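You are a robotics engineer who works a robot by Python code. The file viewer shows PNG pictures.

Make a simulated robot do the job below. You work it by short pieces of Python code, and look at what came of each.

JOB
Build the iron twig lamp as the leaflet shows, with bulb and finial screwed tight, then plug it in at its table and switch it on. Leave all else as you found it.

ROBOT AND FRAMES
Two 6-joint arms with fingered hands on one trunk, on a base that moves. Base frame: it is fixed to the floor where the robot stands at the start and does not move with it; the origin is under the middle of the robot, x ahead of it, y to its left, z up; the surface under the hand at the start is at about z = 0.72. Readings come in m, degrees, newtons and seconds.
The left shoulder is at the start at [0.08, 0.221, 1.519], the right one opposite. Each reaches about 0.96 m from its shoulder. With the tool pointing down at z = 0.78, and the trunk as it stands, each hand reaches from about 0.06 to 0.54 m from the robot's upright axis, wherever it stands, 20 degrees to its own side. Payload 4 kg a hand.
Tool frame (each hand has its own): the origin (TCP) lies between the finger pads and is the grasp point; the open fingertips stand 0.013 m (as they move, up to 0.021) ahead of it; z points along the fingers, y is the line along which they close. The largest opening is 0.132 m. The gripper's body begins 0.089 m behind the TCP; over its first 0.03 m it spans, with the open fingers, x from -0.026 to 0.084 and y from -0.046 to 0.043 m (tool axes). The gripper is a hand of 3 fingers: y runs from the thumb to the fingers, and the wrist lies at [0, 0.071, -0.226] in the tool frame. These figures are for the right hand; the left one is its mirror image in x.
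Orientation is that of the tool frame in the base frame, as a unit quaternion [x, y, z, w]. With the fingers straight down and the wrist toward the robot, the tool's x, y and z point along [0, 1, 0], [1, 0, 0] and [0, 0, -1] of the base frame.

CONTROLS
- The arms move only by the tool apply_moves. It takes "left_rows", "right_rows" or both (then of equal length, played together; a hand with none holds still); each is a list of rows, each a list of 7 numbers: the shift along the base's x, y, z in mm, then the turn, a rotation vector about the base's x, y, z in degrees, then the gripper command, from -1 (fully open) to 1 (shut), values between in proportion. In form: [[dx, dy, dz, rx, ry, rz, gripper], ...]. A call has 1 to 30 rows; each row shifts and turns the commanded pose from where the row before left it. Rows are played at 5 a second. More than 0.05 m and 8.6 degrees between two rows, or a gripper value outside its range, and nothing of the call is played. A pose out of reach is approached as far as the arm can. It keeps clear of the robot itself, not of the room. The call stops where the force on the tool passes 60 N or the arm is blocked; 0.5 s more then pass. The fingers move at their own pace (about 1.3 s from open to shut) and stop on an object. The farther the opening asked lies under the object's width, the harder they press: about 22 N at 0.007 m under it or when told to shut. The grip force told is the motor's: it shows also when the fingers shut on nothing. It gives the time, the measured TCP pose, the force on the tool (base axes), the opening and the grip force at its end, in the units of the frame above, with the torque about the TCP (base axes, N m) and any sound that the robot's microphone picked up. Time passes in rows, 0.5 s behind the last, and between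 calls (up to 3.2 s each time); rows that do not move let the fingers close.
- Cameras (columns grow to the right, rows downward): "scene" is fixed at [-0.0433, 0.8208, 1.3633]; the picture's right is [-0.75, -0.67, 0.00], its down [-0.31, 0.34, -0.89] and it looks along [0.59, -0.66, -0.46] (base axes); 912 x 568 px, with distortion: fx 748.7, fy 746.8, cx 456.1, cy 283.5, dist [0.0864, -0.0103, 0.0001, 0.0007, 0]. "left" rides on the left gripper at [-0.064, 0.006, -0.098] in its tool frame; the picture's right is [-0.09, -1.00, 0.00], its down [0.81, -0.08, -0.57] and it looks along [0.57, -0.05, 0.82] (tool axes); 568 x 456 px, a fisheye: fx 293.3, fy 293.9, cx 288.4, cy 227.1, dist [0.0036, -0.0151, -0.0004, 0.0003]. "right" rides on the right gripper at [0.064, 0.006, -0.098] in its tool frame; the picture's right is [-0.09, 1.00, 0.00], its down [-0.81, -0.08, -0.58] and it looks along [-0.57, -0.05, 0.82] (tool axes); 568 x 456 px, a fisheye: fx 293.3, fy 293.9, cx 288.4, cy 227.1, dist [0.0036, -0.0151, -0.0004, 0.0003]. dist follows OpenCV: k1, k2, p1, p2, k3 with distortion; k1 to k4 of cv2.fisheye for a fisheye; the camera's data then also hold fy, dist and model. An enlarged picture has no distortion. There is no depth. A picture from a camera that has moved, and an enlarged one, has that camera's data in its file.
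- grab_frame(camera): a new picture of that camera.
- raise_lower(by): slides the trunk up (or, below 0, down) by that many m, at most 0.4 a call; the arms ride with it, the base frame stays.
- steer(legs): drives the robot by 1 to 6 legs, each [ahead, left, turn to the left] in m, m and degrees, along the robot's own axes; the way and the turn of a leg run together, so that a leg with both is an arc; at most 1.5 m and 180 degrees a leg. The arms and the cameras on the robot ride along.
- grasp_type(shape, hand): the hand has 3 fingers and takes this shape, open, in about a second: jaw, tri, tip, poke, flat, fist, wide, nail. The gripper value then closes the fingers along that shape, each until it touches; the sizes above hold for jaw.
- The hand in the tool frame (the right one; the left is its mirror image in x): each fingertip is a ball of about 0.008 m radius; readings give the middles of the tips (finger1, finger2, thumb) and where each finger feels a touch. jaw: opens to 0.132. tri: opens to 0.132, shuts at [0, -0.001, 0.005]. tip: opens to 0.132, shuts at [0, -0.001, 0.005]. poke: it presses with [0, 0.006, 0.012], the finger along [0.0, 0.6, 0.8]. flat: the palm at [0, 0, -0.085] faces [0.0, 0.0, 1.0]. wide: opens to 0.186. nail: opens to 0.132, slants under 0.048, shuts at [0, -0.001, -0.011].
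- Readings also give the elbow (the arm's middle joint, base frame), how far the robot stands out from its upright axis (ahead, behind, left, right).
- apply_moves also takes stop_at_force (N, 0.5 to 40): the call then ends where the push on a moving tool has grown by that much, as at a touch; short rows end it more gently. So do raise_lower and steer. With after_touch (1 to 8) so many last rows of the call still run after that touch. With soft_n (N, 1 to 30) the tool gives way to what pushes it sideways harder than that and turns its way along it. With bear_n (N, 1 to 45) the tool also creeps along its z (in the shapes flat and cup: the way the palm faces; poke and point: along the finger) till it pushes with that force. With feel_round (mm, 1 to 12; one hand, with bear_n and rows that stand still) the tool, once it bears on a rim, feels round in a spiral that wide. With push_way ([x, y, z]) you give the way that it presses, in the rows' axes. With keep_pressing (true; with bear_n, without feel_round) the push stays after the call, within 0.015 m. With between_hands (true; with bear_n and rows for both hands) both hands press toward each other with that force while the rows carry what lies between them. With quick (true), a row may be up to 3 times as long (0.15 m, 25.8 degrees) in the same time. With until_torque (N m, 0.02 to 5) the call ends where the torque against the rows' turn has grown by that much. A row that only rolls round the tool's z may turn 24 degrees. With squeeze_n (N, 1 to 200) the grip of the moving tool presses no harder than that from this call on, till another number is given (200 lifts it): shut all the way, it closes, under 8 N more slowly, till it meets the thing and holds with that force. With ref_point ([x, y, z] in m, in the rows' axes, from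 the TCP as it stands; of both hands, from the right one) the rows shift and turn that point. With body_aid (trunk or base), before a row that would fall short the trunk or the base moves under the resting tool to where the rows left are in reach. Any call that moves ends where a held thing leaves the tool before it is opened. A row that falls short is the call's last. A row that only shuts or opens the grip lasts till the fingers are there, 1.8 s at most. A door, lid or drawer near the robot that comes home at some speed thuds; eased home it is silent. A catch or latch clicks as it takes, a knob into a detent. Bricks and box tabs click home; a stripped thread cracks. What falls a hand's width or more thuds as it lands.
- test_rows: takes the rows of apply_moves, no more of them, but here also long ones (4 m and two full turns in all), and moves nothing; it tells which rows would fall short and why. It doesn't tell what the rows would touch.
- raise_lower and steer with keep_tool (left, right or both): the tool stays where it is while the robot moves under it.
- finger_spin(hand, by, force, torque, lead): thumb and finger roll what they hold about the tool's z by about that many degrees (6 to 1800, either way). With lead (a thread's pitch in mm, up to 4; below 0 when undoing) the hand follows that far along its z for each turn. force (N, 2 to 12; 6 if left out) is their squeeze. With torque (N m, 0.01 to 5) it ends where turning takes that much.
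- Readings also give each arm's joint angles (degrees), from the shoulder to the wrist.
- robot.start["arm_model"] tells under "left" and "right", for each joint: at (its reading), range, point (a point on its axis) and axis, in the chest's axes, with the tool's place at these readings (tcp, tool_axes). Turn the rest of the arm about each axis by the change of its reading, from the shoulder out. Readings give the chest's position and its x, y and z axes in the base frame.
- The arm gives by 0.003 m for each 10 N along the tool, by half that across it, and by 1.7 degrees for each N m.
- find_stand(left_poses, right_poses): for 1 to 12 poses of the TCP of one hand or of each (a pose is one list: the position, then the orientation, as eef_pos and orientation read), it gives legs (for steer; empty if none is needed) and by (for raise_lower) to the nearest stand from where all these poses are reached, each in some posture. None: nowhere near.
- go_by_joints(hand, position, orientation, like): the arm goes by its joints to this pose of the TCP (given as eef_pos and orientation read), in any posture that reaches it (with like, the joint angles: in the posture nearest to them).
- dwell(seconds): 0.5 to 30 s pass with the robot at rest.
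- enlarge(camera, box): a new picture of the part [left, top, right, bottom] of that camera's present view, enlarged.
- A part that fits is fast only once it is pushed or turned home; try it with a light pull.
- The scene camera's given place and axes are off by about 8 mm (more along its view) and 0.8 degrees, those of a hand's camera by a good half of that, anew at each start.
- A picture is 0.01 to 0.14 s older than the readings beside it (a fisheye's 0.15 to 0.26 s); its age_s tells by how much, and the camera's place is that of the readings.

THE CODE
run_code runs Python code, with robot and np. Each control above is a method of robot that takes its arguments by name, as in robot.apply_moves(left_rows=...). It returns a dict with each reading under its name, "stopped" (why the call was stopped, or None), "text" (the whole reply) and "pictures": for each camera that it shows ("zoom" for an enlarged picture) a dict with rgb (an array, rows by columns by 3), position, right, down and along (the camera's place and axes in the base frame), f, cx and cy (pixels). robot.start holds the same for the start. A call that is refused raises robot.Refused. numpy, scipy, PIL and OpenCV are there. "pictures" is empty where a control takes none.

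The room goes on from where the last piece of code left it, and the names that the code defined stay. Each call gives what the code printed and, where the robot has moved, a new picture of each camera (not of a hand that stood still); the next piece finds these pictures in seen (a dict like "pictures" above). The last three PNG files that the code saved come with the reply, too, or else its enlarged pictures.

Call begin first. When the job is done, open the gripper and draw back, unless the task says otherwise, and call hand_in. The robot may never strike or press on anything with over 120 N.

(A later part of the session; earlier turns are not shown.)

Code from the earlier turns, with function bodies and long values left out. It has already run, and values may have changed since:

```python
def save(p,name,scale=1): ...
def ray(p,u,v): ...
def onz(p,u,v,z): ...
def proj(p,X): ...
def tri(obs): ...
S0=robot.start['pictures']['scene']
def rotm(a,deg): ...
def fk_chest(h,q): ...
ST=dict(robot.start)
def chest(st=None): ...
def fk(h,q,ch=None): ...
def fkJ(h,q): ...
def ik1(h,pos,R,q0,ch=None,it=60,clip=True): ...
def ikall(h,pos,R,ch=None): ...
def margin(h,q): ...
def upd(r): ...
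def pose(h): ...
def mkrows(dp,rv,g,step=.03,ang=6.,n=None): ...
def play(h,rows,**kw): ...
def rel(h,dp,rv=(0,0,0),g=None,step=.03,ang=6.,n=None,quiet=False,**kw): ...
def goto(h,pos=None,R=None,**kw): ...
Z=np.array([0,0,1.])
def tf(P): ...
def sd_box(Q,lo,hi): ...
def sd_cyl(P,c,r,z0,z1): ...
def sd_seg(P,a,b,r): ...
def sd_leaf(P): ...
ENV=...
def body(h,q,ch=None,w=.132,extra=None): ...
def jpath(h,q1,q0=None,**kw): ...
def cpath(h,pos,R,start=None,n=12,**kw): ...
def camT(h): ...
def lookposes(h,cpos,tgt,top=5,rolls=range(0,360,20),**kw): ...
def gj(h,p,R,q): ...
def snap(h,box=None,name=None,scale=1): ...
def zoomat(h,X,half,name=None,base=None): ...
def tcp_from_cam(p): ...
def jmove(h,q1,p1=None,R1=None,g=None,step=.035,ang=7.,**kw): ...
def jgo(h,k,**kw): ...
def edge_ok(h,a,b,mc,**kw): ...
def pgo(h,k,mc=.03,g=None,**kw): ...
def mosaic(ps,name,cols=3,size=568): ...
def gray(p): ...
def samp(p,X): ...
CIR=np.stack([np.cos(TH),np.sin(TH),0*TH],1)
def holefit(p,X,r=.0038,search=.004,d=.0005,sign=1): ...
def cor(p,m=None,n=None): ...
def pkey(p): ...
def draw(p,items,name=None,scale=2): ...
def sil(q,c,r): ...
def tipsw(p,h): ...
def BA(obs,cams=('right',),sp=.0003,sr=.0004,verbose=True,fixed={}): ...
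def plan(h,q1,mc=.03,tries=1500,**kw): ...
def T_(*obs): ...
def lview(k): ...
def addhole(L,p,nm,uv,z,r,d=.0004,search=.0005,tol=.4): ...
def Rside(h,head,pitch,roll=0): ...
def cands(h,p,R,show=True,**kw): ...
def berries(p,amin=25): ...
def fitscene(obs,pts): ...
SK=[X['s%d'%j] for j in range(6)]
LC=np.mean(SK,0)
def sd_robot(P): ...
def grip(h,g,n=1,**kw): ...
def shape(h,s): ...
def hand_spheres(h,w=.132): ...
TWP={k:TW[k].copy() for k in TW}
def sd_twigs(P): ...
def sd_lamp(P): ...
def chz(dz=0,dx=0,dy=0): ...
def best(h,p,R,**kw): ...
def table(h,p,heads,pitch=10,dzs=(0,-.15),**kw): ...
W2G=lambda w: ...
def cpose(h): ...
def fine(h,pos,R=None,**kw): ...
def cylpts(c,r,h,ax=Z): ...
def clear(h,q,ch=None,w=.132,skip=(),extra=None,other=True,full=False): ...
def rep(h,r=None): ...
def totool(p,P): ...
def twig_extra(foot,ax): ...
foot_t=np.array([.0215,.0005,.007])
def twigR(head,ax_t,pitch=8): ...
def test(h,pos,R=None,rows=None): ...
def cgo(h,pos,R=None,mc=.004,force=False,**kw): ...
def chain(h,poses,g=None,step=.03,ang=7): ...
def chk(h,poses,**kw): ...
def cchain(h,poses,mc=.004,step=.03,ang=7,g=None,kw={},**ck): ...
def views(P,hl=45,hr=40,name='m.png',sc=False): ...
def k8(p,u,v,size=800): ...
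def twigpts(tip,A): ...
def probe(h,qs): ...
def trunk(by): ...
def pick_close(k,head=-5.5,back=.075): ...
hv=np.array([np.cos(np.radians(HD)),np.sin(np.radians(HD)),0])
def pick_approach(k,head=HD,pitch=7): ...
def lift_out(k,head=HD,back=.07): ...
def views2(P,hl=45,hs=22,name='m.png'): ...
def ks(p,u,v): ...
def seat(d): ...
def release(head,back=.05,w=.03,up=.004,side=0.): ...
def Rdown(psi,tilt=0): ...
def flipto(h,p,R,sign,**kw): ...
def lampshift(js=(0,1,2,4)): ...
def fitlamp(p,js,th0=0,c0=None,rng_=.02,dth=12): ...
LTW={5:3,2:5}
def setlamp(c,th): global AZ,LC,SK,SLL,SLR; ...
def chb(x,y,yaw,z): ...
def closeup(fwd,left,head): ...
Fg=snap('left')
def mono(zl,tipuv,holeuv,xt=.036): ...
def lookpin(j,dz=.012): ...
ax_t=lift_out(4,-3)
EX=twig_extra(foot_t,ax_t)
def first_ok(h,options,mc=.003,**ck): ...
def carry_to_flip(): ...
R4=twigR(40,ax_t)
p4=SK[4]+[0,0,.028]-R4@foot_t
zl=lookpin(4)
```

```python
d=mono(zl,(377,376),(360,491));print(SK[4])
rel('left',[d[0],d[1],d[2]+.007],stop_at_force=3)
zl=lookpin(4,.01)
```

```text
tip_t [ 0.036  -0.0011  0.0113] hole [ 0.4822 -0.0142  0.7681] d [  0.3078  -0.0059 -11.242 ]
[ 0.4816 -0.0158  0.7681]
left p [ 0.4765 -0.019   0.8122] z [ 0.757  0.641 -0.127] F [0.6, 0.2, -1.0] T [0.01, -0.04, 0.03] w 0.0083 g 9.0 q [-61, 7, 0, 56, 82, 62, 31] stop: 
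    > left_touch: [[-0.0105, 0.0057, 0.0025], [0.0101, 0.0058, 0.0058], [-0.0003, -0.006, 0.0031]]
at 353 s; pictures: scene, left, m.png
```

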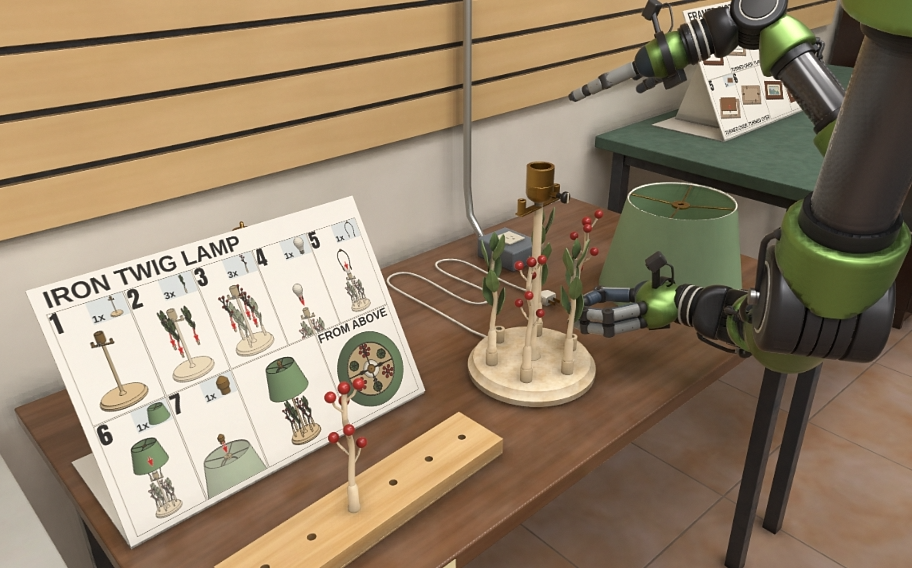

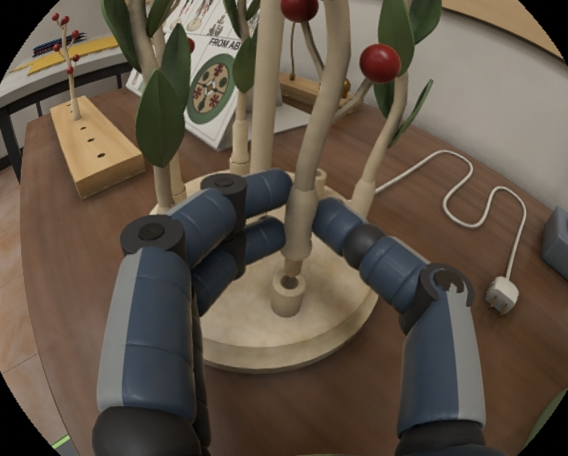

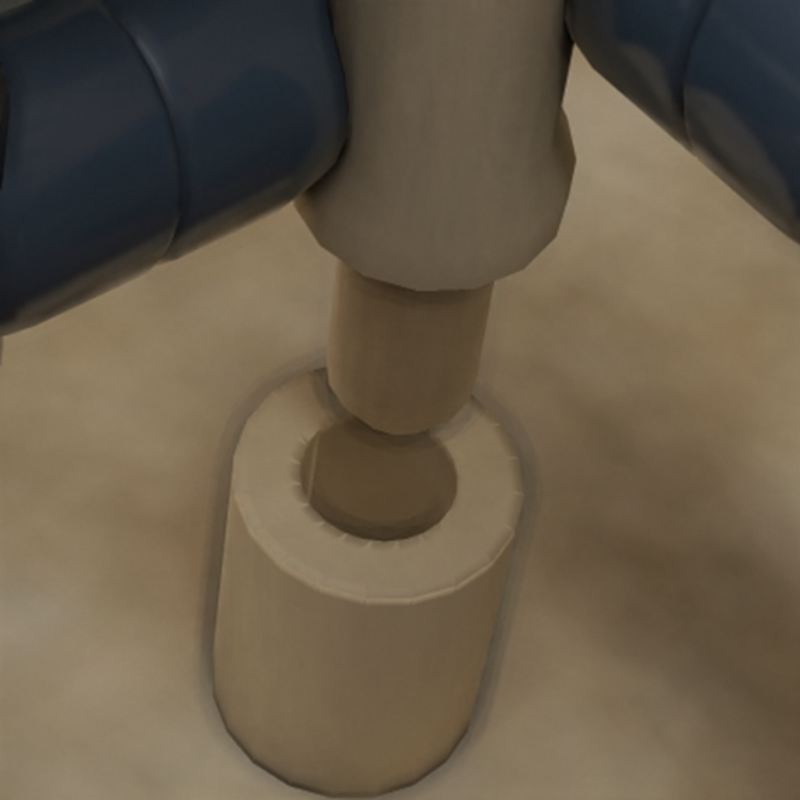

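```python
d=mono(zl,(402,364),(379,478))
r=seat(d)
zl=lookpin(4,.005)
```

```text
tip_t [ 0.036  -0.001   0.0114] hole [ 0.4825 -0.015   0.7681] d [-2.2545 -1.2369 -7.5164]
left p [ 0.4761 -0.0184  0.7934] z [ 0.757  0.641 -0.125] F [0.4, 0.5, 0.1] T [0.02, -0.04, 0.03] w 0.0078 g 8.6 q [-62, 10, 0, 49, 80, 63, 37] stop: 
    > left_touch: [[-0.0107, 0.0061, 0.0039], [0.0113, 0.006, 0.0056], [-0.0002, -0.0056, 0.0041]]
left p [ 0.4775 -0.0189  0.7875] z [ 0.756  0.643 -0.127] F [2.6, 2.2, 1.7] T [0.03, 0.09, 0.02] w 0.008 g 21.9 q [-61, 11, 0, 47, 79, 63, 38] stop: stopped in row 10 (left hand): the force on the tool changed by as much as was asked; the commanded pose now l
    > left_touch: [[-0.0114, 0.0063, 0.0042], [0.0115, 0.0066, 0.0052], [0.001, -0.0058, 0.0032]]
    > heard: snap
at 359 s; pictures: scene, left, m.png
```

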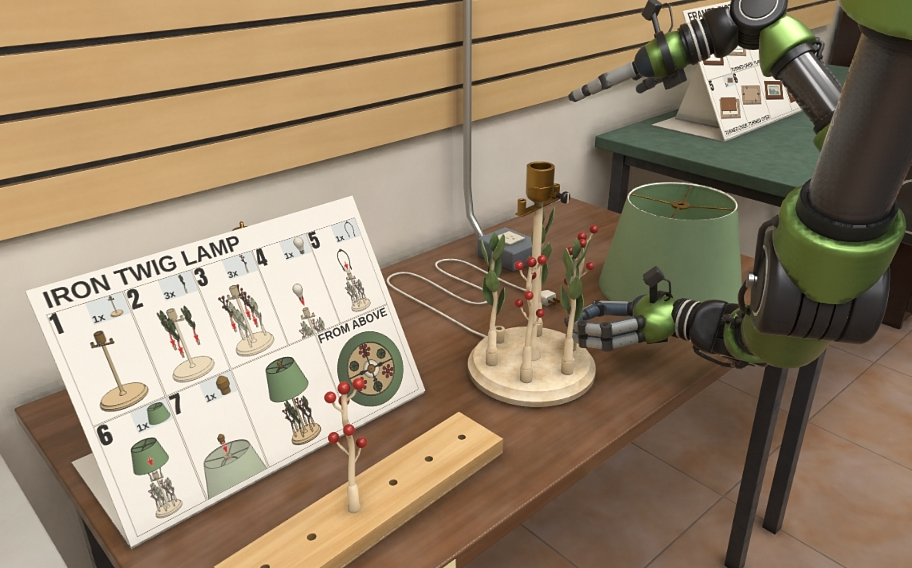

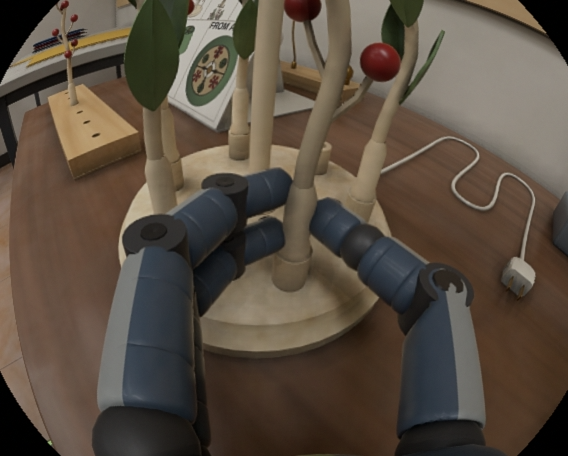

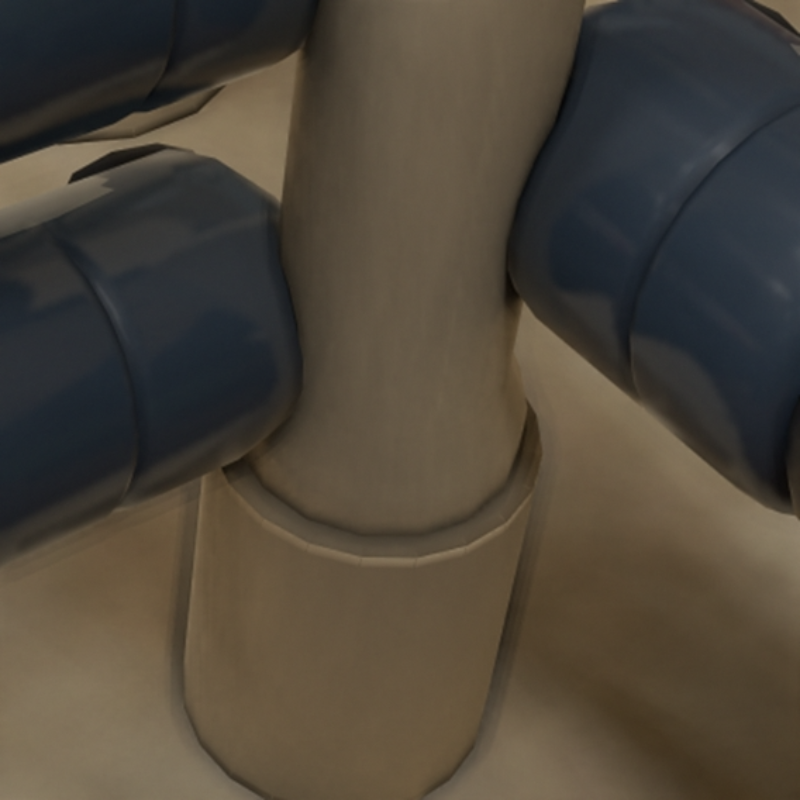

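```python
release(40,.045);LTW[4]=4;TWP[4]=SK[4].copy()
cchain('left',[([.43,-.075,.85],Rside('left',25,7)),([.40,-.08,.93],Rside('left',0,7))],mc=.003)
Fl=snap('left')
flipto('left',[.39,-.07,.94],Rside('left',-22,7),-1,w=.03)
cchain('left',[([.376,0,.85],Rside('left',-30,7)),([.384,.05,.83],Rside('left',-36,7)),([.412,.12,.82],Rside('left',-38,7)),([.42,.2,.81],Rside('left',-28,7)),([.425,.32,.80],Rside('left',-8,7)),([.43,.42,.785],Rside('left',-3,7))],mc=.002)
Fr=snap('right');save(Fr,'z0.png',2);Fs=snap('scene');save(Fl,'z1.png',2)
```

```text
left p [ 0.4775 -0.0187  0.7877] z [ 0.757  0.641 -0.127] F [1.8, 1.4, -1.8] T [-0.01, 0.1, 0.0] w 0.008 g 22.1 q [-61, 11, 0, 47, 79, 63, 38] stop: stopped in row 5 (left hand): the force on the tool changed by as much as was asked; the commanded pose now li
    > left_touch: [[-0.011, 0.0058, 0.0046], [0.0109, 0.006, 0.0053], [0.0002, -0.0061, 0.0034]]
PULL held
left p [ 0.4408 -0.0492  0.7953] z [ 0.757  0.642 -0.124] F [-0.6, -0.2, 0.1] T [0.03, -0.03, -0.01] w 0.0295 g 0.1 q [-68, 12, 0, 47, 83, 69, 36] stop: 
  check [((0.021, 'twigs'), [-70.0, -1.0, 0.0, 73.0, 84.0, 55.0, 23.0]), ((0.032, 'twigs'), [-67.0, -19.0, 0.0, 104.0, 91.0, 26.0, 6.0])]
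left p [ 0.3997 -0.079   0.9302] z [ 0.992 -0.003 -0.126] F [0.5, 0.3, 0.7] T [0.01, 0.0, 0.0] w 0.0295 g 0.0 q [-67, -20, 0, 104, 92, 27, 5] stop: 
[-47. -28.   0. 111.  94. -15.  -1.] (0.043, 'twigs')
left p [ 0.3902 -0.0698  0.9401] z [ 0.921 -0.37  -0.118] F [0.3, -0.8, -0.2] T [-0.03, -0.01, -0.04] w 0.0295 g 0.0 q [-48, -28, 0, 112, 96, -14, -3] stop: 
  check [((0.026, 'twigs'), [-19.0, -29.0, 0.0, 96.0, 102.0, -53.0, -21.0]), ((0.016, 'twigs'), [6.0, -25.0, 0.0, 90.0, 88.0, -81.0, -20.0]), ((0.019, 'twigs'), [25.0, -17.0, 0.0, 82.0, 80.0, -100.0, -22.0]), ((0.033, 'twigs'), [40.0, -15.0, 0.0, 79.0, 77.0, -103.0, -24.0]), ((0.037, 'stand'), [56.0, -12.0, 0.0, 75.0, 78.0, -100.0, -25.0]), ((0.007, 'twigs'), [65.0, -0.0, 0.0, 60.0, 76.0, -103.0, -28.0])]
left p [0.4308 0.4197 0.7833] z [ 0.99  -0.059 -0.126] F [-0.5, 0.6, -0.7] T [0.02, 0.0, 0.0] w 0.0295 g 0.2 q [65, -1, 0, 60, 76, -103, -28] stop:
at 373 s; pictures: scene, left, z0.png, z1.png
```

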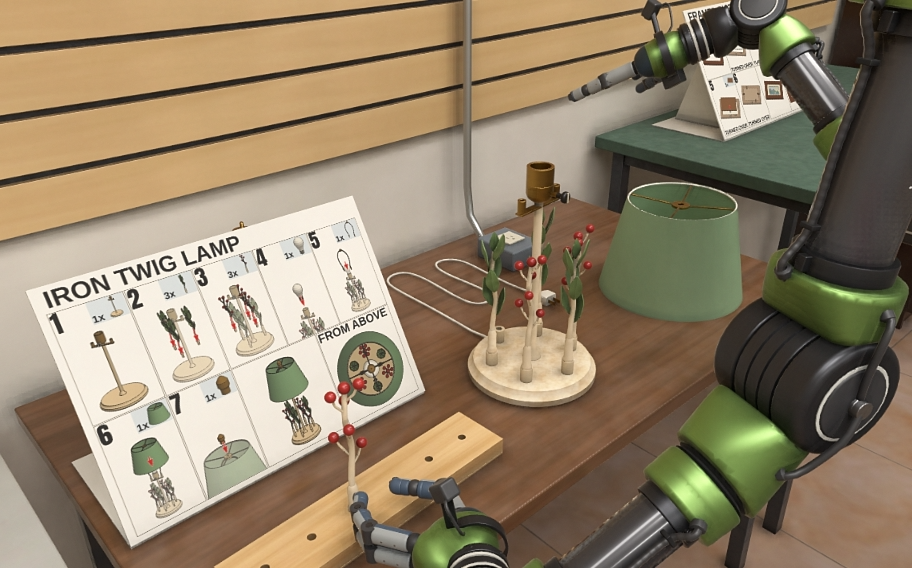

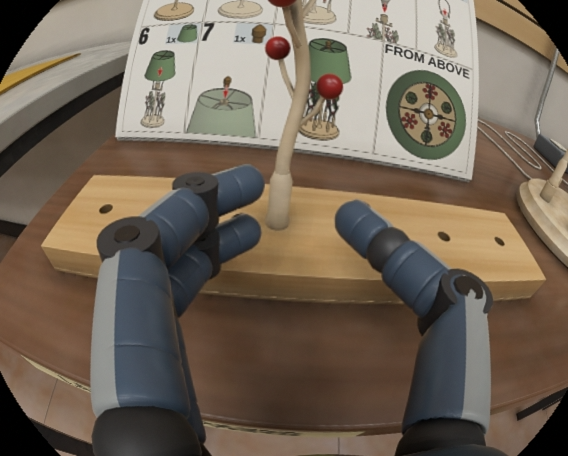

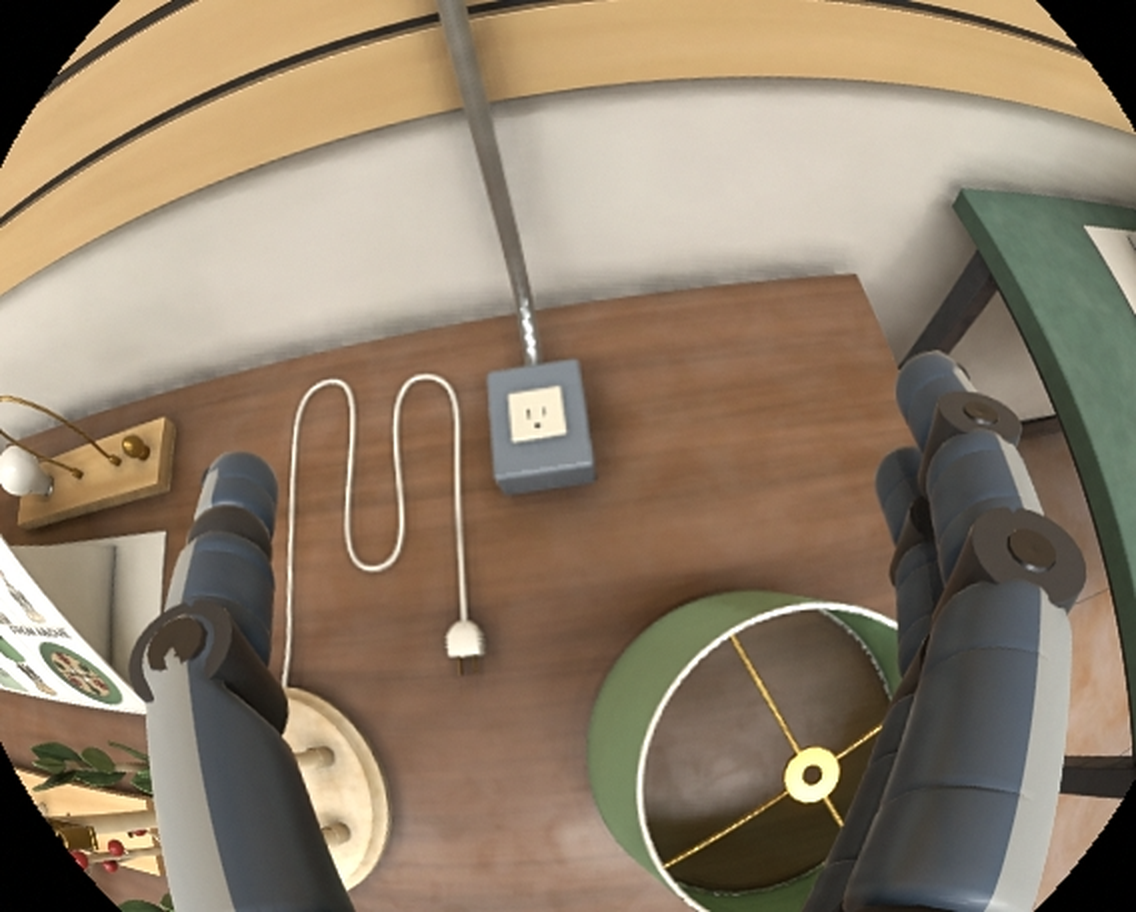

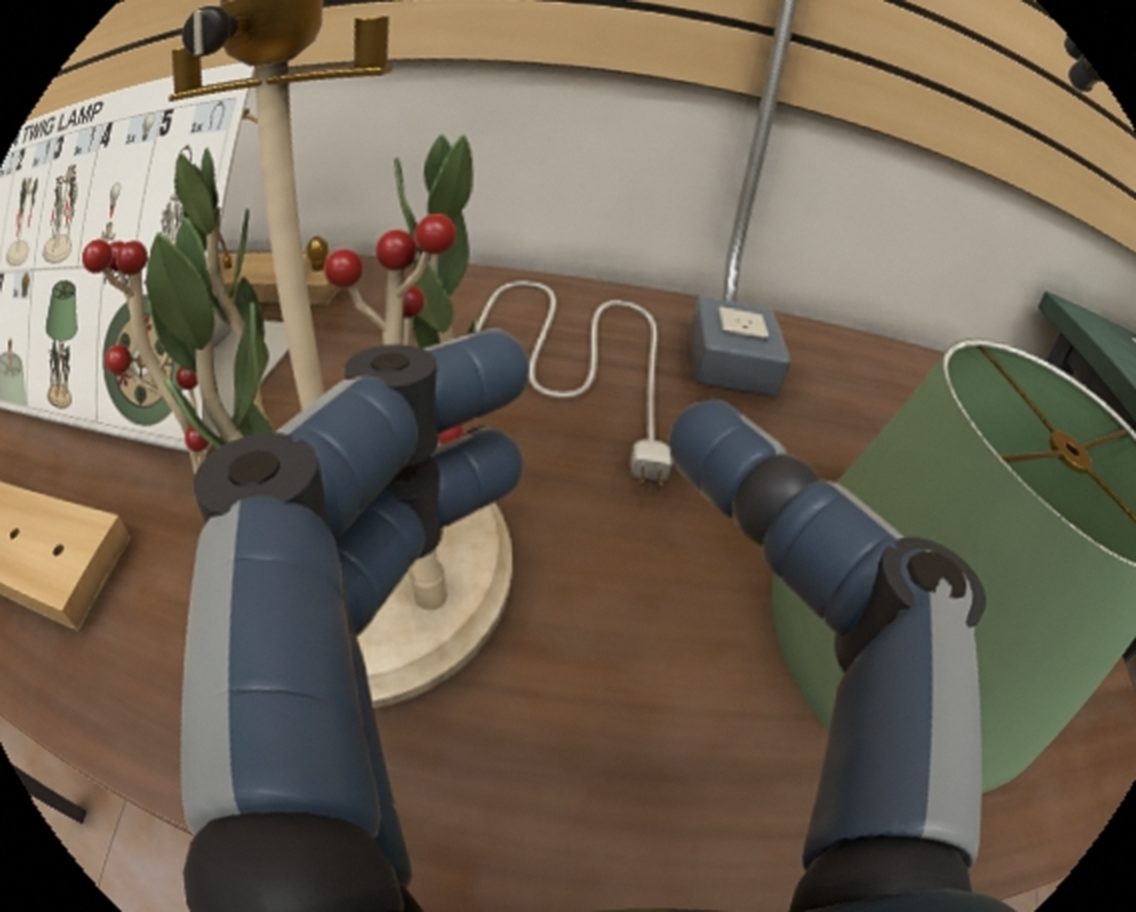

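```python
S0=dict(S0);S0['cam']='scene'
def h2(p,u,v):return (p,u/2-.25,v/2-.25)
print('green far-left',T_(h2(Fr,961,190),h2(Fl,1046,293),(S0,596,137)))
g=T_(h2(Fr,961,190),h2(Fl,1046,293),(S0,596,137))[0]
print('green near-left',onz(cor(S0),872,208,g[2]))
print('table far right',T_(h2(Fr,857,275),(S0,573,197)),'near right',onz(cor(S0),834,285,.72))
print('legs floor',onz(cor(S0),773,531,0),onz(cor(S0),740,568,0.0), 'leg top',onz(cor(S0),787,335,.64))
print('hub',T_(h2(Fr,812,774),h2(Fl,1069,451),(S0,681,203)))
print('outlet ground hole',T_(h2(Fr,537,425),h2(Fl,746,327)))
for a,b in(((488,373),(697,296)),((578,361),(773,310)),((593,468),(790,364)),((497,478),(705,349))):print('box',T_(h2(Fr,*a),h2(Fl,*b)))
print('plug',T_(h2(Fr,465,641),h2(Fl,651,452)))
hub=T_(h2(Fr,812,774),h2(Fl,1069,451),(S0,681,203))[0]
print('rim',[np.linalg.norm(onz(cor(Fr),u/2,v/2,hub[2]+.003)-hub).round(4) for u,v in((641,770),(730,632),(825,605))])
print('bottom',[np.linalg.norm((onz(cor(Fr),u/2,v/2,.72)-hub)[:2]).round(4) for u,v in((589,740),(740,592),(650,632))])
print('wall',onz(cor(Fr),250,158,.72),'conduit',T_(h2(Fr,455,0),h2(Fl,777,60)))
print('gray table',onz(cor(Fg),228,48,.85))
```

```text
green far-left (array([ 0.8774, -0.6868,  0.8468]), [0.9, 1.0, 0.6])
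green near-left [ 0.2647 -0.6179  0.8468]
table far right (array([ 0.8783, -0.6022,  0.722 ]), [3.8, 3.8]) near right [ 0.2734 -0.5394  0.72  ]
legs floor [ 0.3027 -0.666   0.    ] [ 0.3138 -0.5085  0.    ] leg top [ 0.3068 -0.4535  0.64  ]
hub (array([ 0.4893, -0.3411,  0.8824]), [0.3, 1.4, 1.6])
outlet ground hole (array([ 0.7706, -0.2422,  0.7679]), [0.3, 0.3])
box (array([ 0.835 , -0.2091,  0.7604]), [1.2, 1.2])
box (array([ 0.8227, -0.2861,  0.7637]), [0.8, 0.8])
box (array([ 0.7272, -0.2762,  0.7609]), [0.4, 0.4])
box (array([ 0.7398, -0.2009,  0.7568]), [0.5, 0.5])
plug (array([ 0.6229, -0.1474,  0.7362]), [1.6, 1.6])
rim [np.float64(0.0875), np.float64(0.0878), np.float64(0.0885)]
bottom [np.float64(0.1226), np.float64(0.1233), np.float64(0.1204)]
wall [ 0.9218 -0.2272  0.72  ] conduit (array([ 0.9789, -0.2675,  1.0125]), [14.2, 14.2])
gray table [0.577 0.586 0.85 ]
at 373 s; pictures: none, as the robot has not moved
```

```python
print('leaflet2',onz(cor(S0),725,142,.847),onz(cor(S0),815,105,.847),onz(cor(S0),655,125,.847))
HUB=np.array([.4893,-.3411,.8824])
def sd_cone(P,c,r0,r1,z0,z1):
    rr=np.linalg.norm(P[:,:2]-np.array(c[:2]),axis=1);t=np.clip((P[:,2]-z0)/(z1-z0),0,1)
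    d=np.stack([(rr-(r0+(r1-r0)*t))*.98,np.abs(P[:,2]-(z0+z1)/2)-(z1-z0)/2],1)
    return np.linalg.norm(np.maximum(d,0),axis=1)+np.minimum(d.max(1),0)
ENV['shade']=lambda P:sd_cone(P,HUB,.123,.089,.72,.887)
oc=tf(np.array([.781,-.243,0]))[0]
ENV['outlet']=lambda P:np.minimum(sd_box(tf(P),[oc[0]-.05,oc[1]-.04,.72],[oc[0]+.05,oc[1]+.04,.768]),np.minimum(sd_seg(P,[.83,-.248,.745],[.90,-.255,.80],.01),sd_seg(P,[.90,-.255,.80],[.91,-.255,2],.012)))
ENV['table2']=lambda P:np.minimum(sd_box(tf(P),[.32,-1.8,.0],[.95,-.59,.87]),sd_box(tf(P),[.58,-1.25,.8],[.85,-.72,1.13]))
ENV['table3']=lambda P:sd_box(tf(P),[.30,.73,.0],[.95,1.8,.80])
ENV['wall']=lambda P:.935-tf(P)[:,0]
ENV['plug']=lambda P:sd_cyl(P,[.618,-.147],.025,.72,.742)
ENV['stand']=lambda P:sd_box(tf(P),[.395,.25,.72],[.482,.62,.744])
def sd_robot(P,ch=None):
    c,C=ch or chest();Q=(P-c)@C;return sd_box(Q,[-.2,-.06,-1.5],[.08,.06,-.25])+.02
def clear(h,q,ch=None,w=.132,skip=(),extra=None,other=True,full=False):
    P,r=body(h,q,ch,w,extra);o={}
    for k,f in ENV.items():
        if k in skip:continue
        o[k]=float((f(P)-r).min()) if k!='self' else float((sd_robot(P[:-18],ch)-r[:-18]).min())
    if other:
        h2='left' if h=='right' else 'right'
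        P2,r2=body(h2,ST[h2+'_joint angles'],ch,ST[h2+'_width'])
        o['arm']=float((np.linalg.norm(P[:,None]-P2[None],axis=2)-r[:,None]-r2[None]).min())
    if full:return {k:round(v,3) for k,v in o.items() if v<.08}
    k=min(o,key=o.get);return round(o[k],3),k
def sweep(h,q,b0,b1,**kw):
    return min(clear(h,q,ch=chb(*(np.array(b0)+(np.array(b1)-b0)*t)),other=False,**kw) for t in np.linspace(0,1,15))
B0=[0,0,0,1.394];B1=[.08,-.25,-42,1.394];TW3=TWP[3];TWP[3]=None
R0_=twigR(140,ax_t);p0_=SK[0]+[0,0,.028]-R0_@foot_t
for k in cands('left',p0_,R0_,False,ch=chb(*B1),other=False,w=.01,extra=EX):print('final',k['q'].round(),k['c'])
for P,hd in(([.45,-.12,1.12],10),([.50,-.08,1.14],20),([.55,-.05,1.16],30)):
    for k in cands('left',P,twigR(hd,ax_t),False,w=.01,extra=EX,other=False):
        if k['q'][5]>0:
            print(P,hd,k['q'].round(),k['c'],'sweep',sweep('left',k['q'],B0,B1,w=.01,extra=EX),fk('left',k['q'],chb(*B1))[0])
qr=np.array([25,-12,0,140,30,-75,70.]);print(fk('right',qr)[0],clear('right',qr),sweep('right',qr,B0,B1),sweep('right',ST['right_joint angles'],B0,B1))
TWP[3]=TW3
```

```text
leaflet2 [ 0.6307 -0.8318  0.847 ] [ 0.594  -1.2698  0.847 ] [ 0.82   -0.8589  0.847 ]
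final [  39.   17.    0.   44.  -79.  -99. -145.] (-0.006, 'twigs')
final [ 39.  17.   0.  44. 101.  99.  35.] (-0.006, 'twigs')
[0.45, -0.12, 1.12] 10 [-66.  -2.   0. 121. 129.  48. -42.] (0.097, 'self') sweep (0.097, 'self') [ 0.3327 -0.6399  1.1205]
[0.5, -0.08, 1.14] 20 [-59.   2.   0. 119. 128.  52. -43.] (0.108, 'lamp') sweep (0.109, 'lamp') [ 0.3966 -0.6436  1.1406]
[0.55, -0.05, 1.16] 30 [-53.   9.   0. 114. 126.  56. -43.] (0.103, 'lamp') sweep (0.104, 'lamp') [ 0.4538 -0.6546  1.1607]
[ 0.5001 -0.3876  1.0827] (0.167, 'shade') (0.139, 'table2') (0.066, 'table2')
at 373 s; pictures: none, as the robot has not moved
```

```python
kr=dict(q=np.array([20,-14,0,140,30,-72,70.]));kr['p'],kr['R'],_=fk('right',kr['q']);print(kr['p'],sweep('right',kr['q'],B0,[.09,-.25,-45,1.36]))
pgo('right',kr)
grip('left',W2G(.036))
z=pick_approach(3,-3)
```

```text
[ 0.5074 -0.3506  1.0766] (0.143, 'table2')
path 1 mc 0.03
right p [ 0.5064 -0.3514  1.0773] z [ 0.755 -0.483 -0.444] F [0.5, -0.1, 0.9] T [-0.02, 0.02, 0.0] w 0.1319 g 0.1 q [21, -15, 0, 141, 30, -72, 70] stop: 
  check {'ok': True, 'clear': (0.006, 'stand'), 'margin': np.float64(12.7), 'jump': 2, 'q': array([  63.7,    2.8,    0. ,   52.9,   75.8, -100.6,  -31.8])}
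left p [0.4371 0.4232 0.7715] z [ 0.991 -0.048 -0.123] F [0.8, -0.5, -0.6] T [0.0, -0.01, -0.02] w 0.0349 g 0.0 q [64, 2, 0, 55, 76, -101, -31] stop: 
left p [0.4746 0.4229 0.7659] z [ 0.992 -0.047 -0.12 ] F [-0.7, 0.6, -0.2] T [0.01, -0.01, -0.01] w 0.0349 g 0.2 q [58, 6, 0, 49, 79, -96, -32] stop: 
left p [0.4739 0.4243 0.7624] z [ 0.992 -0.047 -0.12 ] F [-0.3, 0.0, 1.1] T [0.04, 0.02, 0.02] w 0.0352 g 0.1 q [59, 6, 0, 47, 79, -96, -34] stop: stopped in row 7 (left hand): the force on the tool changed by as much as was asked; the commanded pose now li
    > left_touch: [-, [0.0181, 0.0258, 0.0059], -]
foot in tool [0.0209 0.0002 0.0061] [0.4743 0.4216 0.7645]
at 380 s; pictures: scene, right, left, z0.png
```

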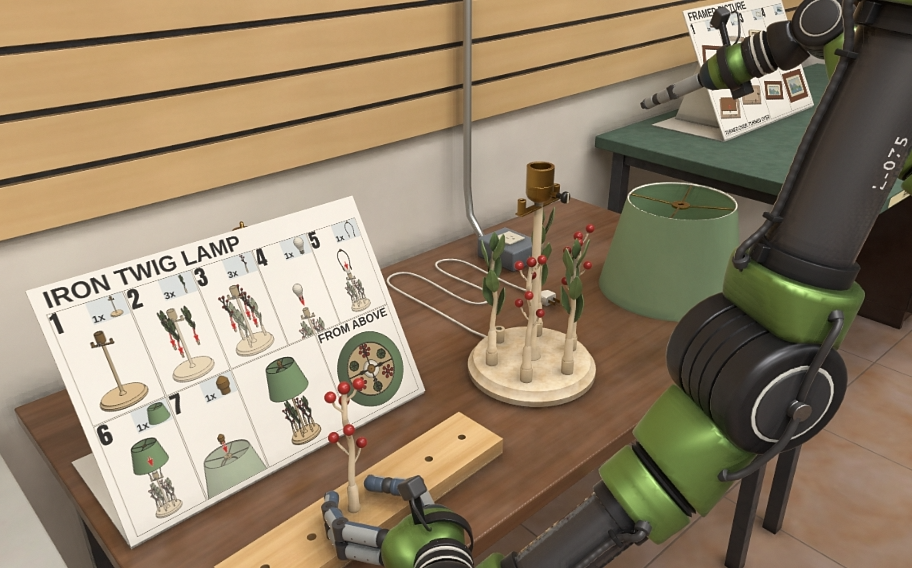

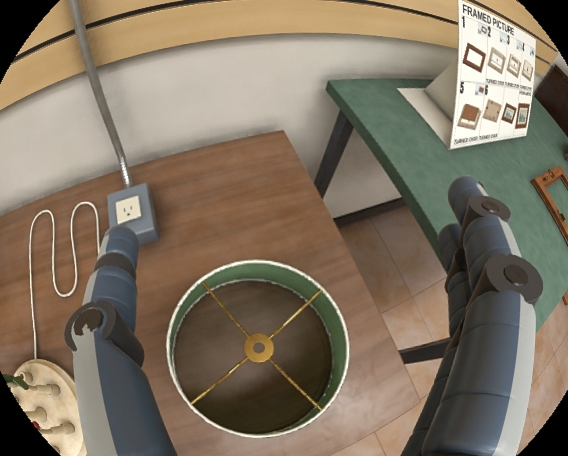

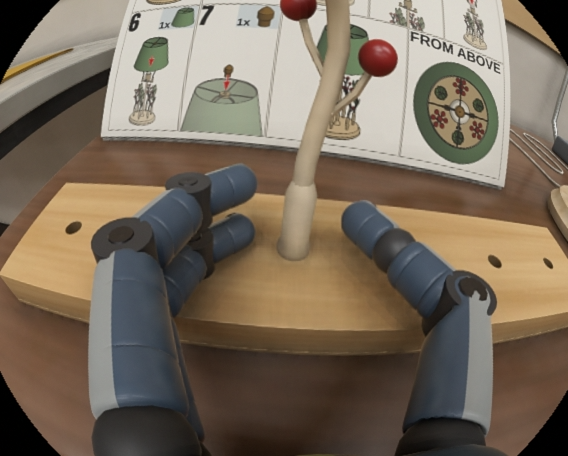

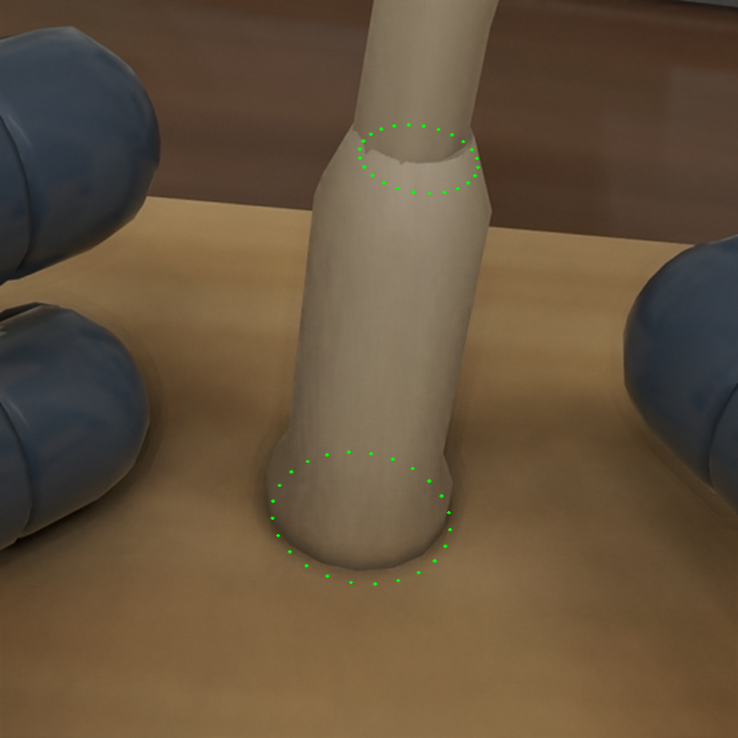

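```python
SHD=snap('right',[150,240,370,450])
closeup(-.0003,0,-3)
ax_t=lift_out(3,-3)
EX=twig_extra(foot_t,ax_t)
rel('left',-.05*hv,step=.01,stop_at_force=4,squeeze_n=13)
carry_to_flip()
flipto('left',[.40,-.08,.93],twigR(0,ax_t),1,w=.01,extra=EX)
cchain('left',[([.42,-.10,1.05],twigR(12,ax_t)),([.47,-.10,1.13],twigR(18,ax_t))],extra=EX,mc=.015)
print(sweep('left',ST['left_joint angles'],B0,[.09,-.25,-45,1.394],w=.01,extra=EX))
```

```text
left p [0.4722 0.4232 0.7627] z [ 0.992 -0.047 -0.12 ] F [-0.3, -0.4, -0.2] T [0.03, 0.05, 0.0] w 0.0102 g 7.9 q [59, 6, 0, 48, 79, -96, -33] stop: 
    > left_touch: [[-0.0117, 0.0071, 0.0036], [0.0129, 0.008, 0.0049], [-0.0004, -0.0048, 0.0029]]
[[-0.0117, 0.0071, 0.0036], [0.0129, 0.008, 0.0049], [-0.0004, -0.0048, 0.0029]]
left p [0.4719 0.4216 0.7701] z [ 0.991 -0.049 -0.121] F [0.3, 0.5, -0.6] T [0.04, 0.0, -0.02] w 0.0101 g 7.9 q [59, 5, 0, 51, 79, -96, -32] stop: 
    > left_touch: [[-0.0116, 0.0066, 0.003], [0.0119, 0.0074, 0.0051], [0.0001, -0.0044, 0.0032]]
left p [0.4723 0.4212 0.7838] z [ 0.991 -0.049 -0.121] F [1.2, -0.1, -0.3] T [-0.01, -0.01, 0.01] w 0.0101 g 7.5 q [59, 3, 0, 56, 79, -97, -28] stop: 
    > left_touch: [[-0.0111, 0.0079, 0.0036], [0.0109, 0.0071, 0.0056], [0.0002, -0.0045, 0.0019]]
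left p [0.4726 0.4207 0.7991] z [ 0.991 -0.049 -0.121] F [0.6, 0.0, 0.1] T [0.03, 0.0, 0.0] w 0.0101 g 7.5 q [58, 1, 0, 61, 80, -98, -25] stop: 
    > left_touch: [[-0.0104, 0.007, 0.0037], [0.0107, 0.0068, 0.0052], [-0.0004, -0.0051, 0.0032]]
left p [0.4226 0.4235 0.7989] z [ 0.991 -0.049 -0.121] F [-0.2, 0.9, 0.3] T [0.0, 0.02, -0.02] w 0.0103 g 9.1 q [67, -2, 0, 65, 76, -105, -26] stop: 
    > left_touch: [[-0.0107, 0.0077, 0.0031], [0.0109, 0.0073, 0.0054], [-0.0003, -0.0054, 0.0032]]
  check [((0.017, 'stand'), [56.0, -15.0, 0.0, 78.0, 77.0, -102.0, -25.0]), ((0.022, 'stand'), [39.0, -15.0, 0.0, 79.0, 77.0, -103.0, -24.0]), ((0.016, 'twigs'), [24.0, -17.0, 0.0, 82.0, 80.0, -99.0, -22.0]), ((0.007, 'twigs'), [6.0, -25.0, 0.0, 90.0, 88.0, -80.0, -20.0]), ((0.009, 'twigs'), [-19.0, -29.0, 0.0, 96.0, 102.0, -52.0, -21.0]), ((0.03, 'twigs'), [-47.0, -28.0, 0.0, 111.0, 93.0, -15.0, -0.0])]
left p [ 0.3903 -0.069   0.9429] z [ 0.922 -0.371 -0.113] F [-0.3, -0.4, -0.3] T [-0.04, 0.01, -0.01] w 0.0109 g 8.8 q [-48, -28, 0, 112, 95, -14, -2] stop: 
    > left_touch: [[-0.0114, 0.0059, 0.0028], [0.0106, 0.0058, 0.0043], [0.001, -0.0068, 0.0034]]
[-67. -19.   0. 104.  92.  26.   5.] (0.05, 'twigs')
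left p [ 0.401  -0.0814  0.9295] z [ 0.993 -0.002 -0.121] F [0.5, 0.8, -0.5] T [0.01, 0.0, 0.0] w 0.011 g 9.3 q [-67, -19, 0, 104, 92, 27, 5] stop: 
    > left_touch: [[-0.0111, 0.0058, 0.0027], [0.011, 0.0064, 0.0037], [-0.0001, -0.0059, 0.0023]]
  check [((0.05, 'arm'), [-70.0, -9.0, 0.0, 115.0, 115.0, 46.0, -24.0]), ((0.051, 'arm'), [-64.0, 1.0, 0.0, 119.0, 125.0, 53.0, -40.0])]
left p [ 0.4688 -0.0975  1.1292] z [ 0.943  0.308 -0.124] F [-0.7, 0.8, -0.4] T [0.02, 0.02, -0.01] w 0.0108 g 9.2 q [-64, 0, 0, 120, 124, 54, -39] stop: 
    > left_touch: [[-0.0114, 0.0048, 0.0023], [0.0109, 0.0057, 0.0049], [0.0, -0.0064, 0.0031]]
(0.111, 'self')
at 400 s; pictures: scene, left, m.png
```

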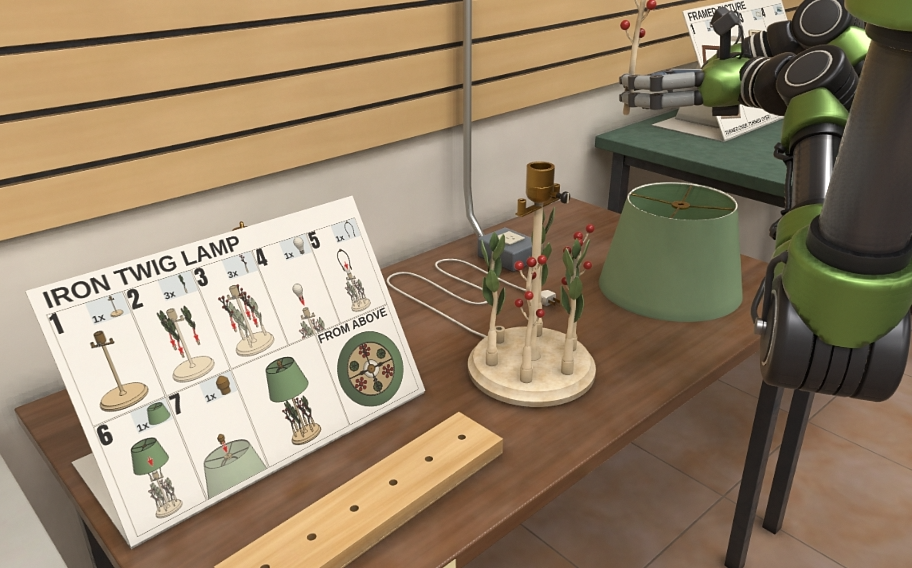

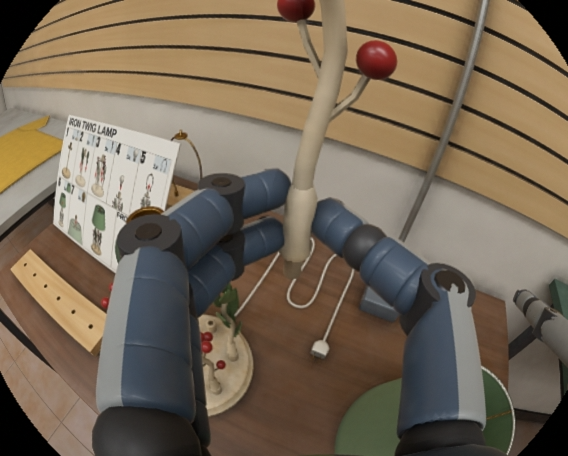

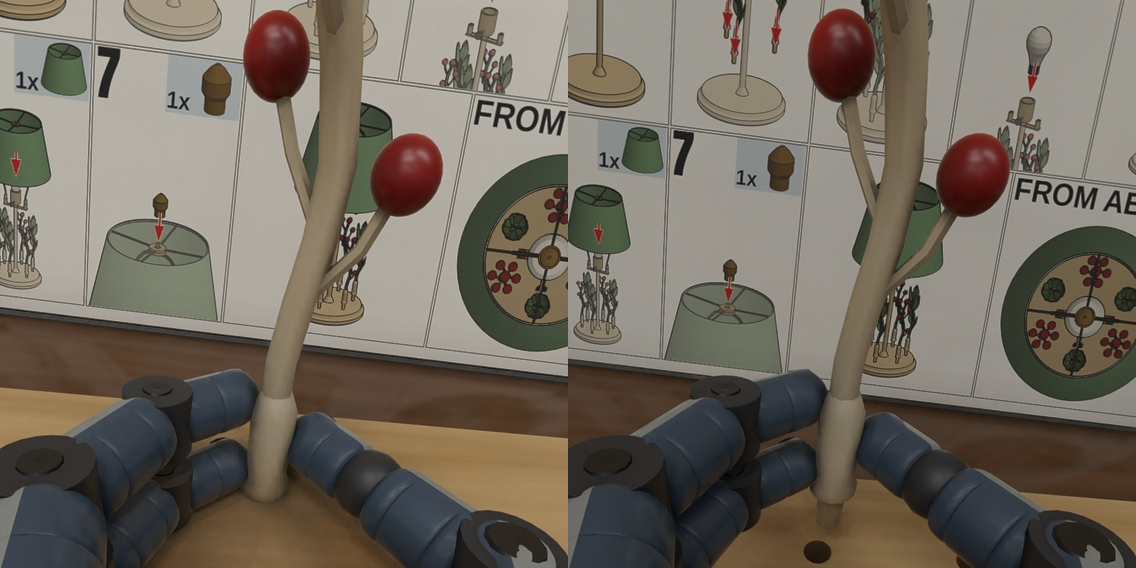

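```python
for h,kw in(('left',dict(w=.01,extra=EX)),('right',{})):print(sweep(h,ST[h+'_joint angles'],B0,[0,0,-45,1.394],**kw),sweep(h,ST[h+'_joint angles'],[0,0,-45,1.394],[.09,-.25,-45,1.394],**kw))
r=upd(robot.steer(legs=[[0,0,-45]]));print(r['stopped'],ST['robot x, y, heading']);rep('left')
def drive(x,y,yaw,**kw):
    bx,by,bh=ST['robot x, y, heading'];d=rotm(Z,-bh)@np.array([x-bx,y-by,0])
    r=upd(robot.steer(legs=[[float(d[0]),float(d[1]),float(yaw-bh)]],**kw));print('drive',r['stopped'],ST['robot x, y, heading'],ST['chest position'])
    for l in r['text'].split('\n'):
        if any(s in l for s in('heard','bump','short')):print(l)
    return r
drive(.09,-.25,-45);rep('left')
```

```text
(0.111, 'self') (0.111, 'self')
(0.165, 'shade') (0.182, 'table2')
None [0.0001, -0.002, -45.9]
left p [ 0.2564 -0.4034  1.1307] z [ 0.877 -0.464 -0.122] F [0.0, 0.1, 0.3] T [0.01, -0.02, 0.0] w 0.0108 g 8.9 q [-64, 0, 0, 120, 124, 54, -39] stop: 
    > left_touch: [[-0.0104, 0.0056, 0.0034], [0.011, 0.0067, 0.0056], [0.0004, -0.0054, 0.0034]]
drive None [0.0958, -0.2484, -44.5] [0.0986, -0.2522, 1.3932]
left p [ 0.363  -0.6496  1.1289] z [ 0.888 -0.444 -0.123] F [0.3, -0.2, -0.6] T [0.01, 0.04, 0.01] w 0.0108 g 9.4 q [-64, 0, 0, 120, 124, 54, -39] stop: 
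    > left_touch: [[-0.0109, 0.0059, 0.0033], [0.0113, 0.0062, 0.0047], [0.0001, -0.0067, 0.0028]]
at 405 s; pictures: scene, right, left
```

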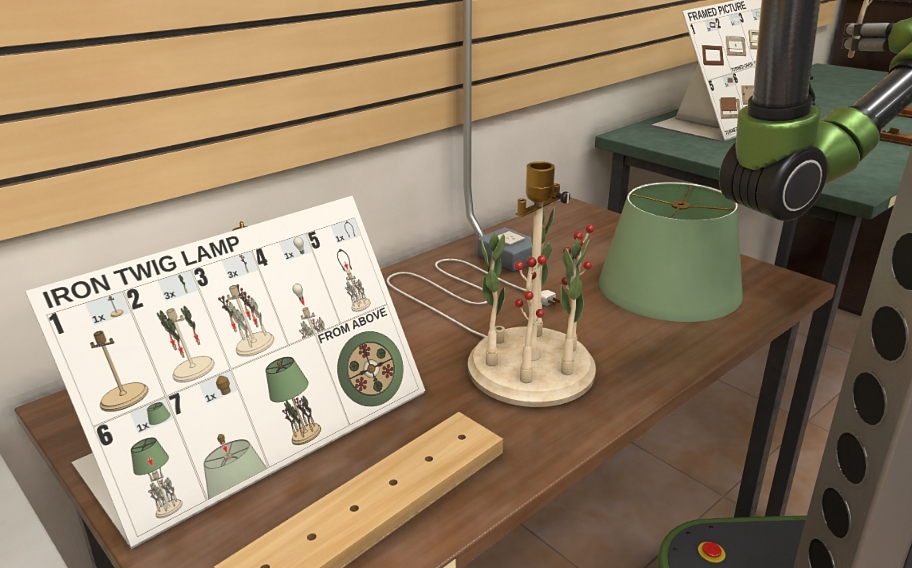

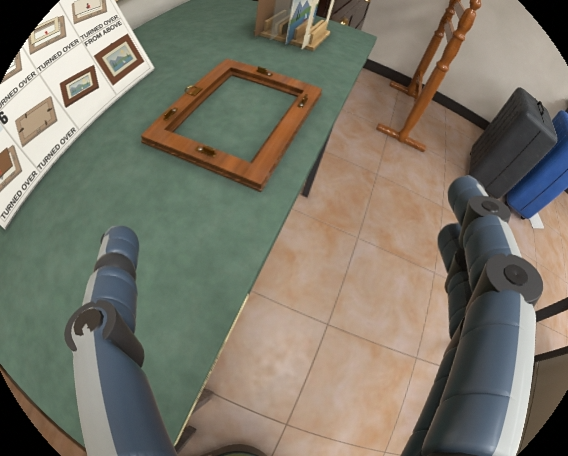

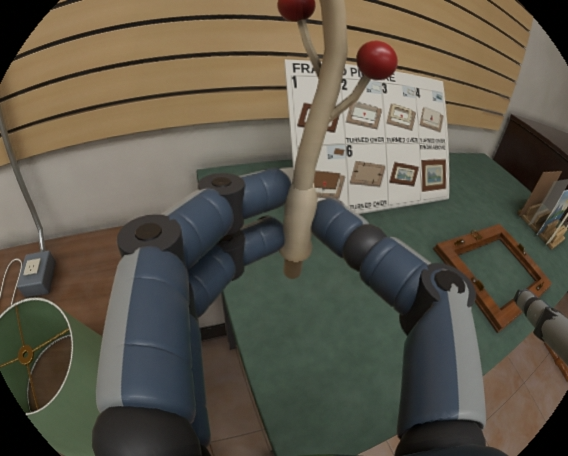

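```python
R0_=twigR(146,ax_t);p0_=SK[0]+[0,0,.028]-R0_@foot_t
ps=[([.58,-.52,1.13],twigR(5,ax_t)),([.72,-.27,1.13],twigR(50,ax_t)),([.72,-.06,1.10],twigR(100,ax_t)),([.665,-.02,.97],twigR(128,ax_t)),([.64,.0,.85],twigR(140,ax_t)),(p0_+[.025,-.005,.003],R0_),(p0_,R0_)]
for dz in (0,-.04):
    q=None
    for p,R in ps:
        c=cpath('left',p,R,start=q if q is not None else ST['left_joint angles'],w=.01,extra=EX,ch=chz(dz),other=False);print(dz,c)
        if not c['ok']:break
        q=c['q']
    print(clear('left',q,ch=chz(dz),w=.01,extra=EX,full=True,other=False))
```

```text
0 {'ok': True, 'clear': (0.114, 'shade'), 'margin': np.float64(22.1), 'jump': 3, 'q': array([-37.7,  -4. ,   0. , 124.5, 120.5,  57.6, -37.3])}
0 {'ok': True, 'clear': (0.099, 'shade'), 'margin': np.float64(20.1), 'jump': 4, 'q': array([ -4.6,  -3.5,   0. , 123.8, 112. ,  66.9, -32.2])}
0 {'ok': True, 'clear': (0.084, 'shade'), 'margin': np.float64(24.1), 'jump': 3, 'q': array([ 23.7,   6.6,   0. , 106.9,  98.9,  83.7, -20.2])}
0 {'ok': True, 'clear': (0.065, 'shade'), 'margin': np.float64(15.3), 'jump': 3, 'q': array([32.6, 10.8,  0. , 79.5, 95.5, 99.7,  4.8])}
0 {'ok': True, 'clear': (0.039, 'twigs'), 'margin': np.float64(12.8), 'jump': 4, 'q': array([ 38.2,  20.7,   0. ,  44.1, 102.1, 102.1,  31.4])}
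0 {'ok': True, 'clear': (0.018, 'twigs'), 'margin': np.float64(13.0), 'jump': 1, 'q': array([ 44. ,  21.7,   0. ,  36.8, 103.4, 100.9,  37.8])}
0 {'ok': True, 'clear': (-0.003, 'twigs'), 'margin': np.float64(14.0), 'jump': 1, 'q': array([ 44.6,  15.9,   0. ,  45.2, 102.6, 101. ,  35.1])}
{'table': 0.057, 'twigs': -0.003, 'lamp': 0.009, 'shade': 0.068, 'outlet': 0.032, 'plug': 0.072}
-0.04 {'ok': True, 'clear': (0.084, 'shade'), 'margin': np.float64(18.3), 'jump': 3, 'q': array([-37.7,  -0.9,   0. , 128.7, 124.2,  61.6, -44.5])}
-0.04 {'ok': True, 'clear': (0.066, 'shade'), 'margin': np.float64(15.9), 'jump': 4, 'q': array([ -4.6,  -0.4,   0. , 128. , 114.7,  69.8, -39.4])}
-0.04 {'ok': True, 'clear': (0.052, 'shade'), 'margin': np.float64(19.9), 'jump': 3, 'q': array([ 23.7,   8.8,   0. , 111.3,  99.5,  84.8, -26.6])}
-0.04 {'ok': True, 'clear': (0.042, 'shade'), 'margin': np.float64(14.7), 'jump': 2, 'q': array([ 32.6,  10.6,   0. ,  86.6,  94.3, 100.3,  -2. ])}
-0.04 {'ok': True, 'clear': (0.037, 'shade'), 'margin': np.float64(11.0), 'jump': 3, 'q': array([ 38.2,  16.4,   0. ,  58.1,  99.9, 104. ,  21.7])}
-0.04 {'ok': True, 'clear': (0.018, 'twigs'), 'margin': np.float64(11.0), 'jump': 1, 'q': array([ 44. ,  15.8,   0. ,  53.8, 101.1, 103.3,  26.8])}
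-0.04 {'ok': True, 'clear': (-0.003, 'twigs'), 'margin': np.float64(11.7), 'jump': 1, 'q': array([ 44.6,  11.2,   0. ,  59.7, 100.6, 102.9,  25.4])}
{'table': 0.057, 'twigs': -0.003, 'lamp': 0.009, 'shade': 0.049, 'outlet': 0.032, 'plug': 0.071}
at 405 s; pictures: none, as the robot has not moved
```

```python
cchain('left',ps[:3],extra=EX,mc=.03)
cchain('left',ps[3:5],extra=EX,mc=.03,step=.02)
a=snap('left');q=cor(a)
draw(a,[(q,np.vstack([s+CIR[::4]*.0085 for s in SK]+[cylpts(LC,.093,-.03)]),(0,255,0))],'z0.png',2);
```

```text
check [((0.07, 'arm'), [-38.0, -4.0, 0.0, 124.0, 120.0, 58.0, -37.0]), ((0.099, 'shade'), [-5.0, -4.0, 0.0, 124.0, 112.0, 67.0, -32.0]), ((0.084, 'shade'), [24.0, 7.0, 0.0, 107.0, 99.0, 84.0, -20.0])]
left p [ 0.719  -0.0568  1.1001] z [-0.175  0.977 -0.12 ] F [-0.4, 1.0, -0.2] T [0.02, -0.03, 0.01] w 0.0104 g 8.8 q [24, 6, 0, 108, 99, 84, -20] stop: 
    > left_touch: [[-0.011, 0.0061, 0.0038], [0.0113, 0.0061, 0.0052], [-0.0003, -0.006, 0.0034]]
  check [((0.066, 'shade'), [32.0, 11.0, 0.0, 80.0, 96.0, 100.0, 5.0]), ((0.039, 'twigs'), [38.0, 21.0, 0.0, 44.0, 102.0, 102.0, 32.0])]
left p [ 0.641  -0.0022  0.8507] z [-0.759  0.639 -0.125] F [-0.5, -0.3, -0.1] T [-0.03, -0.01, 0.02] w 0.0105 g 9.3 q [38, 20, 0, 46, 102, 102, 31] stop: 
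    > left_touch: [[-0.011, 0.0064, 0.0031], [0.0108, 0.0064, 0.005], [0.0004, -0.0051, 0.0026]]
at 416 s; pictures: scene, left, z0.png
```

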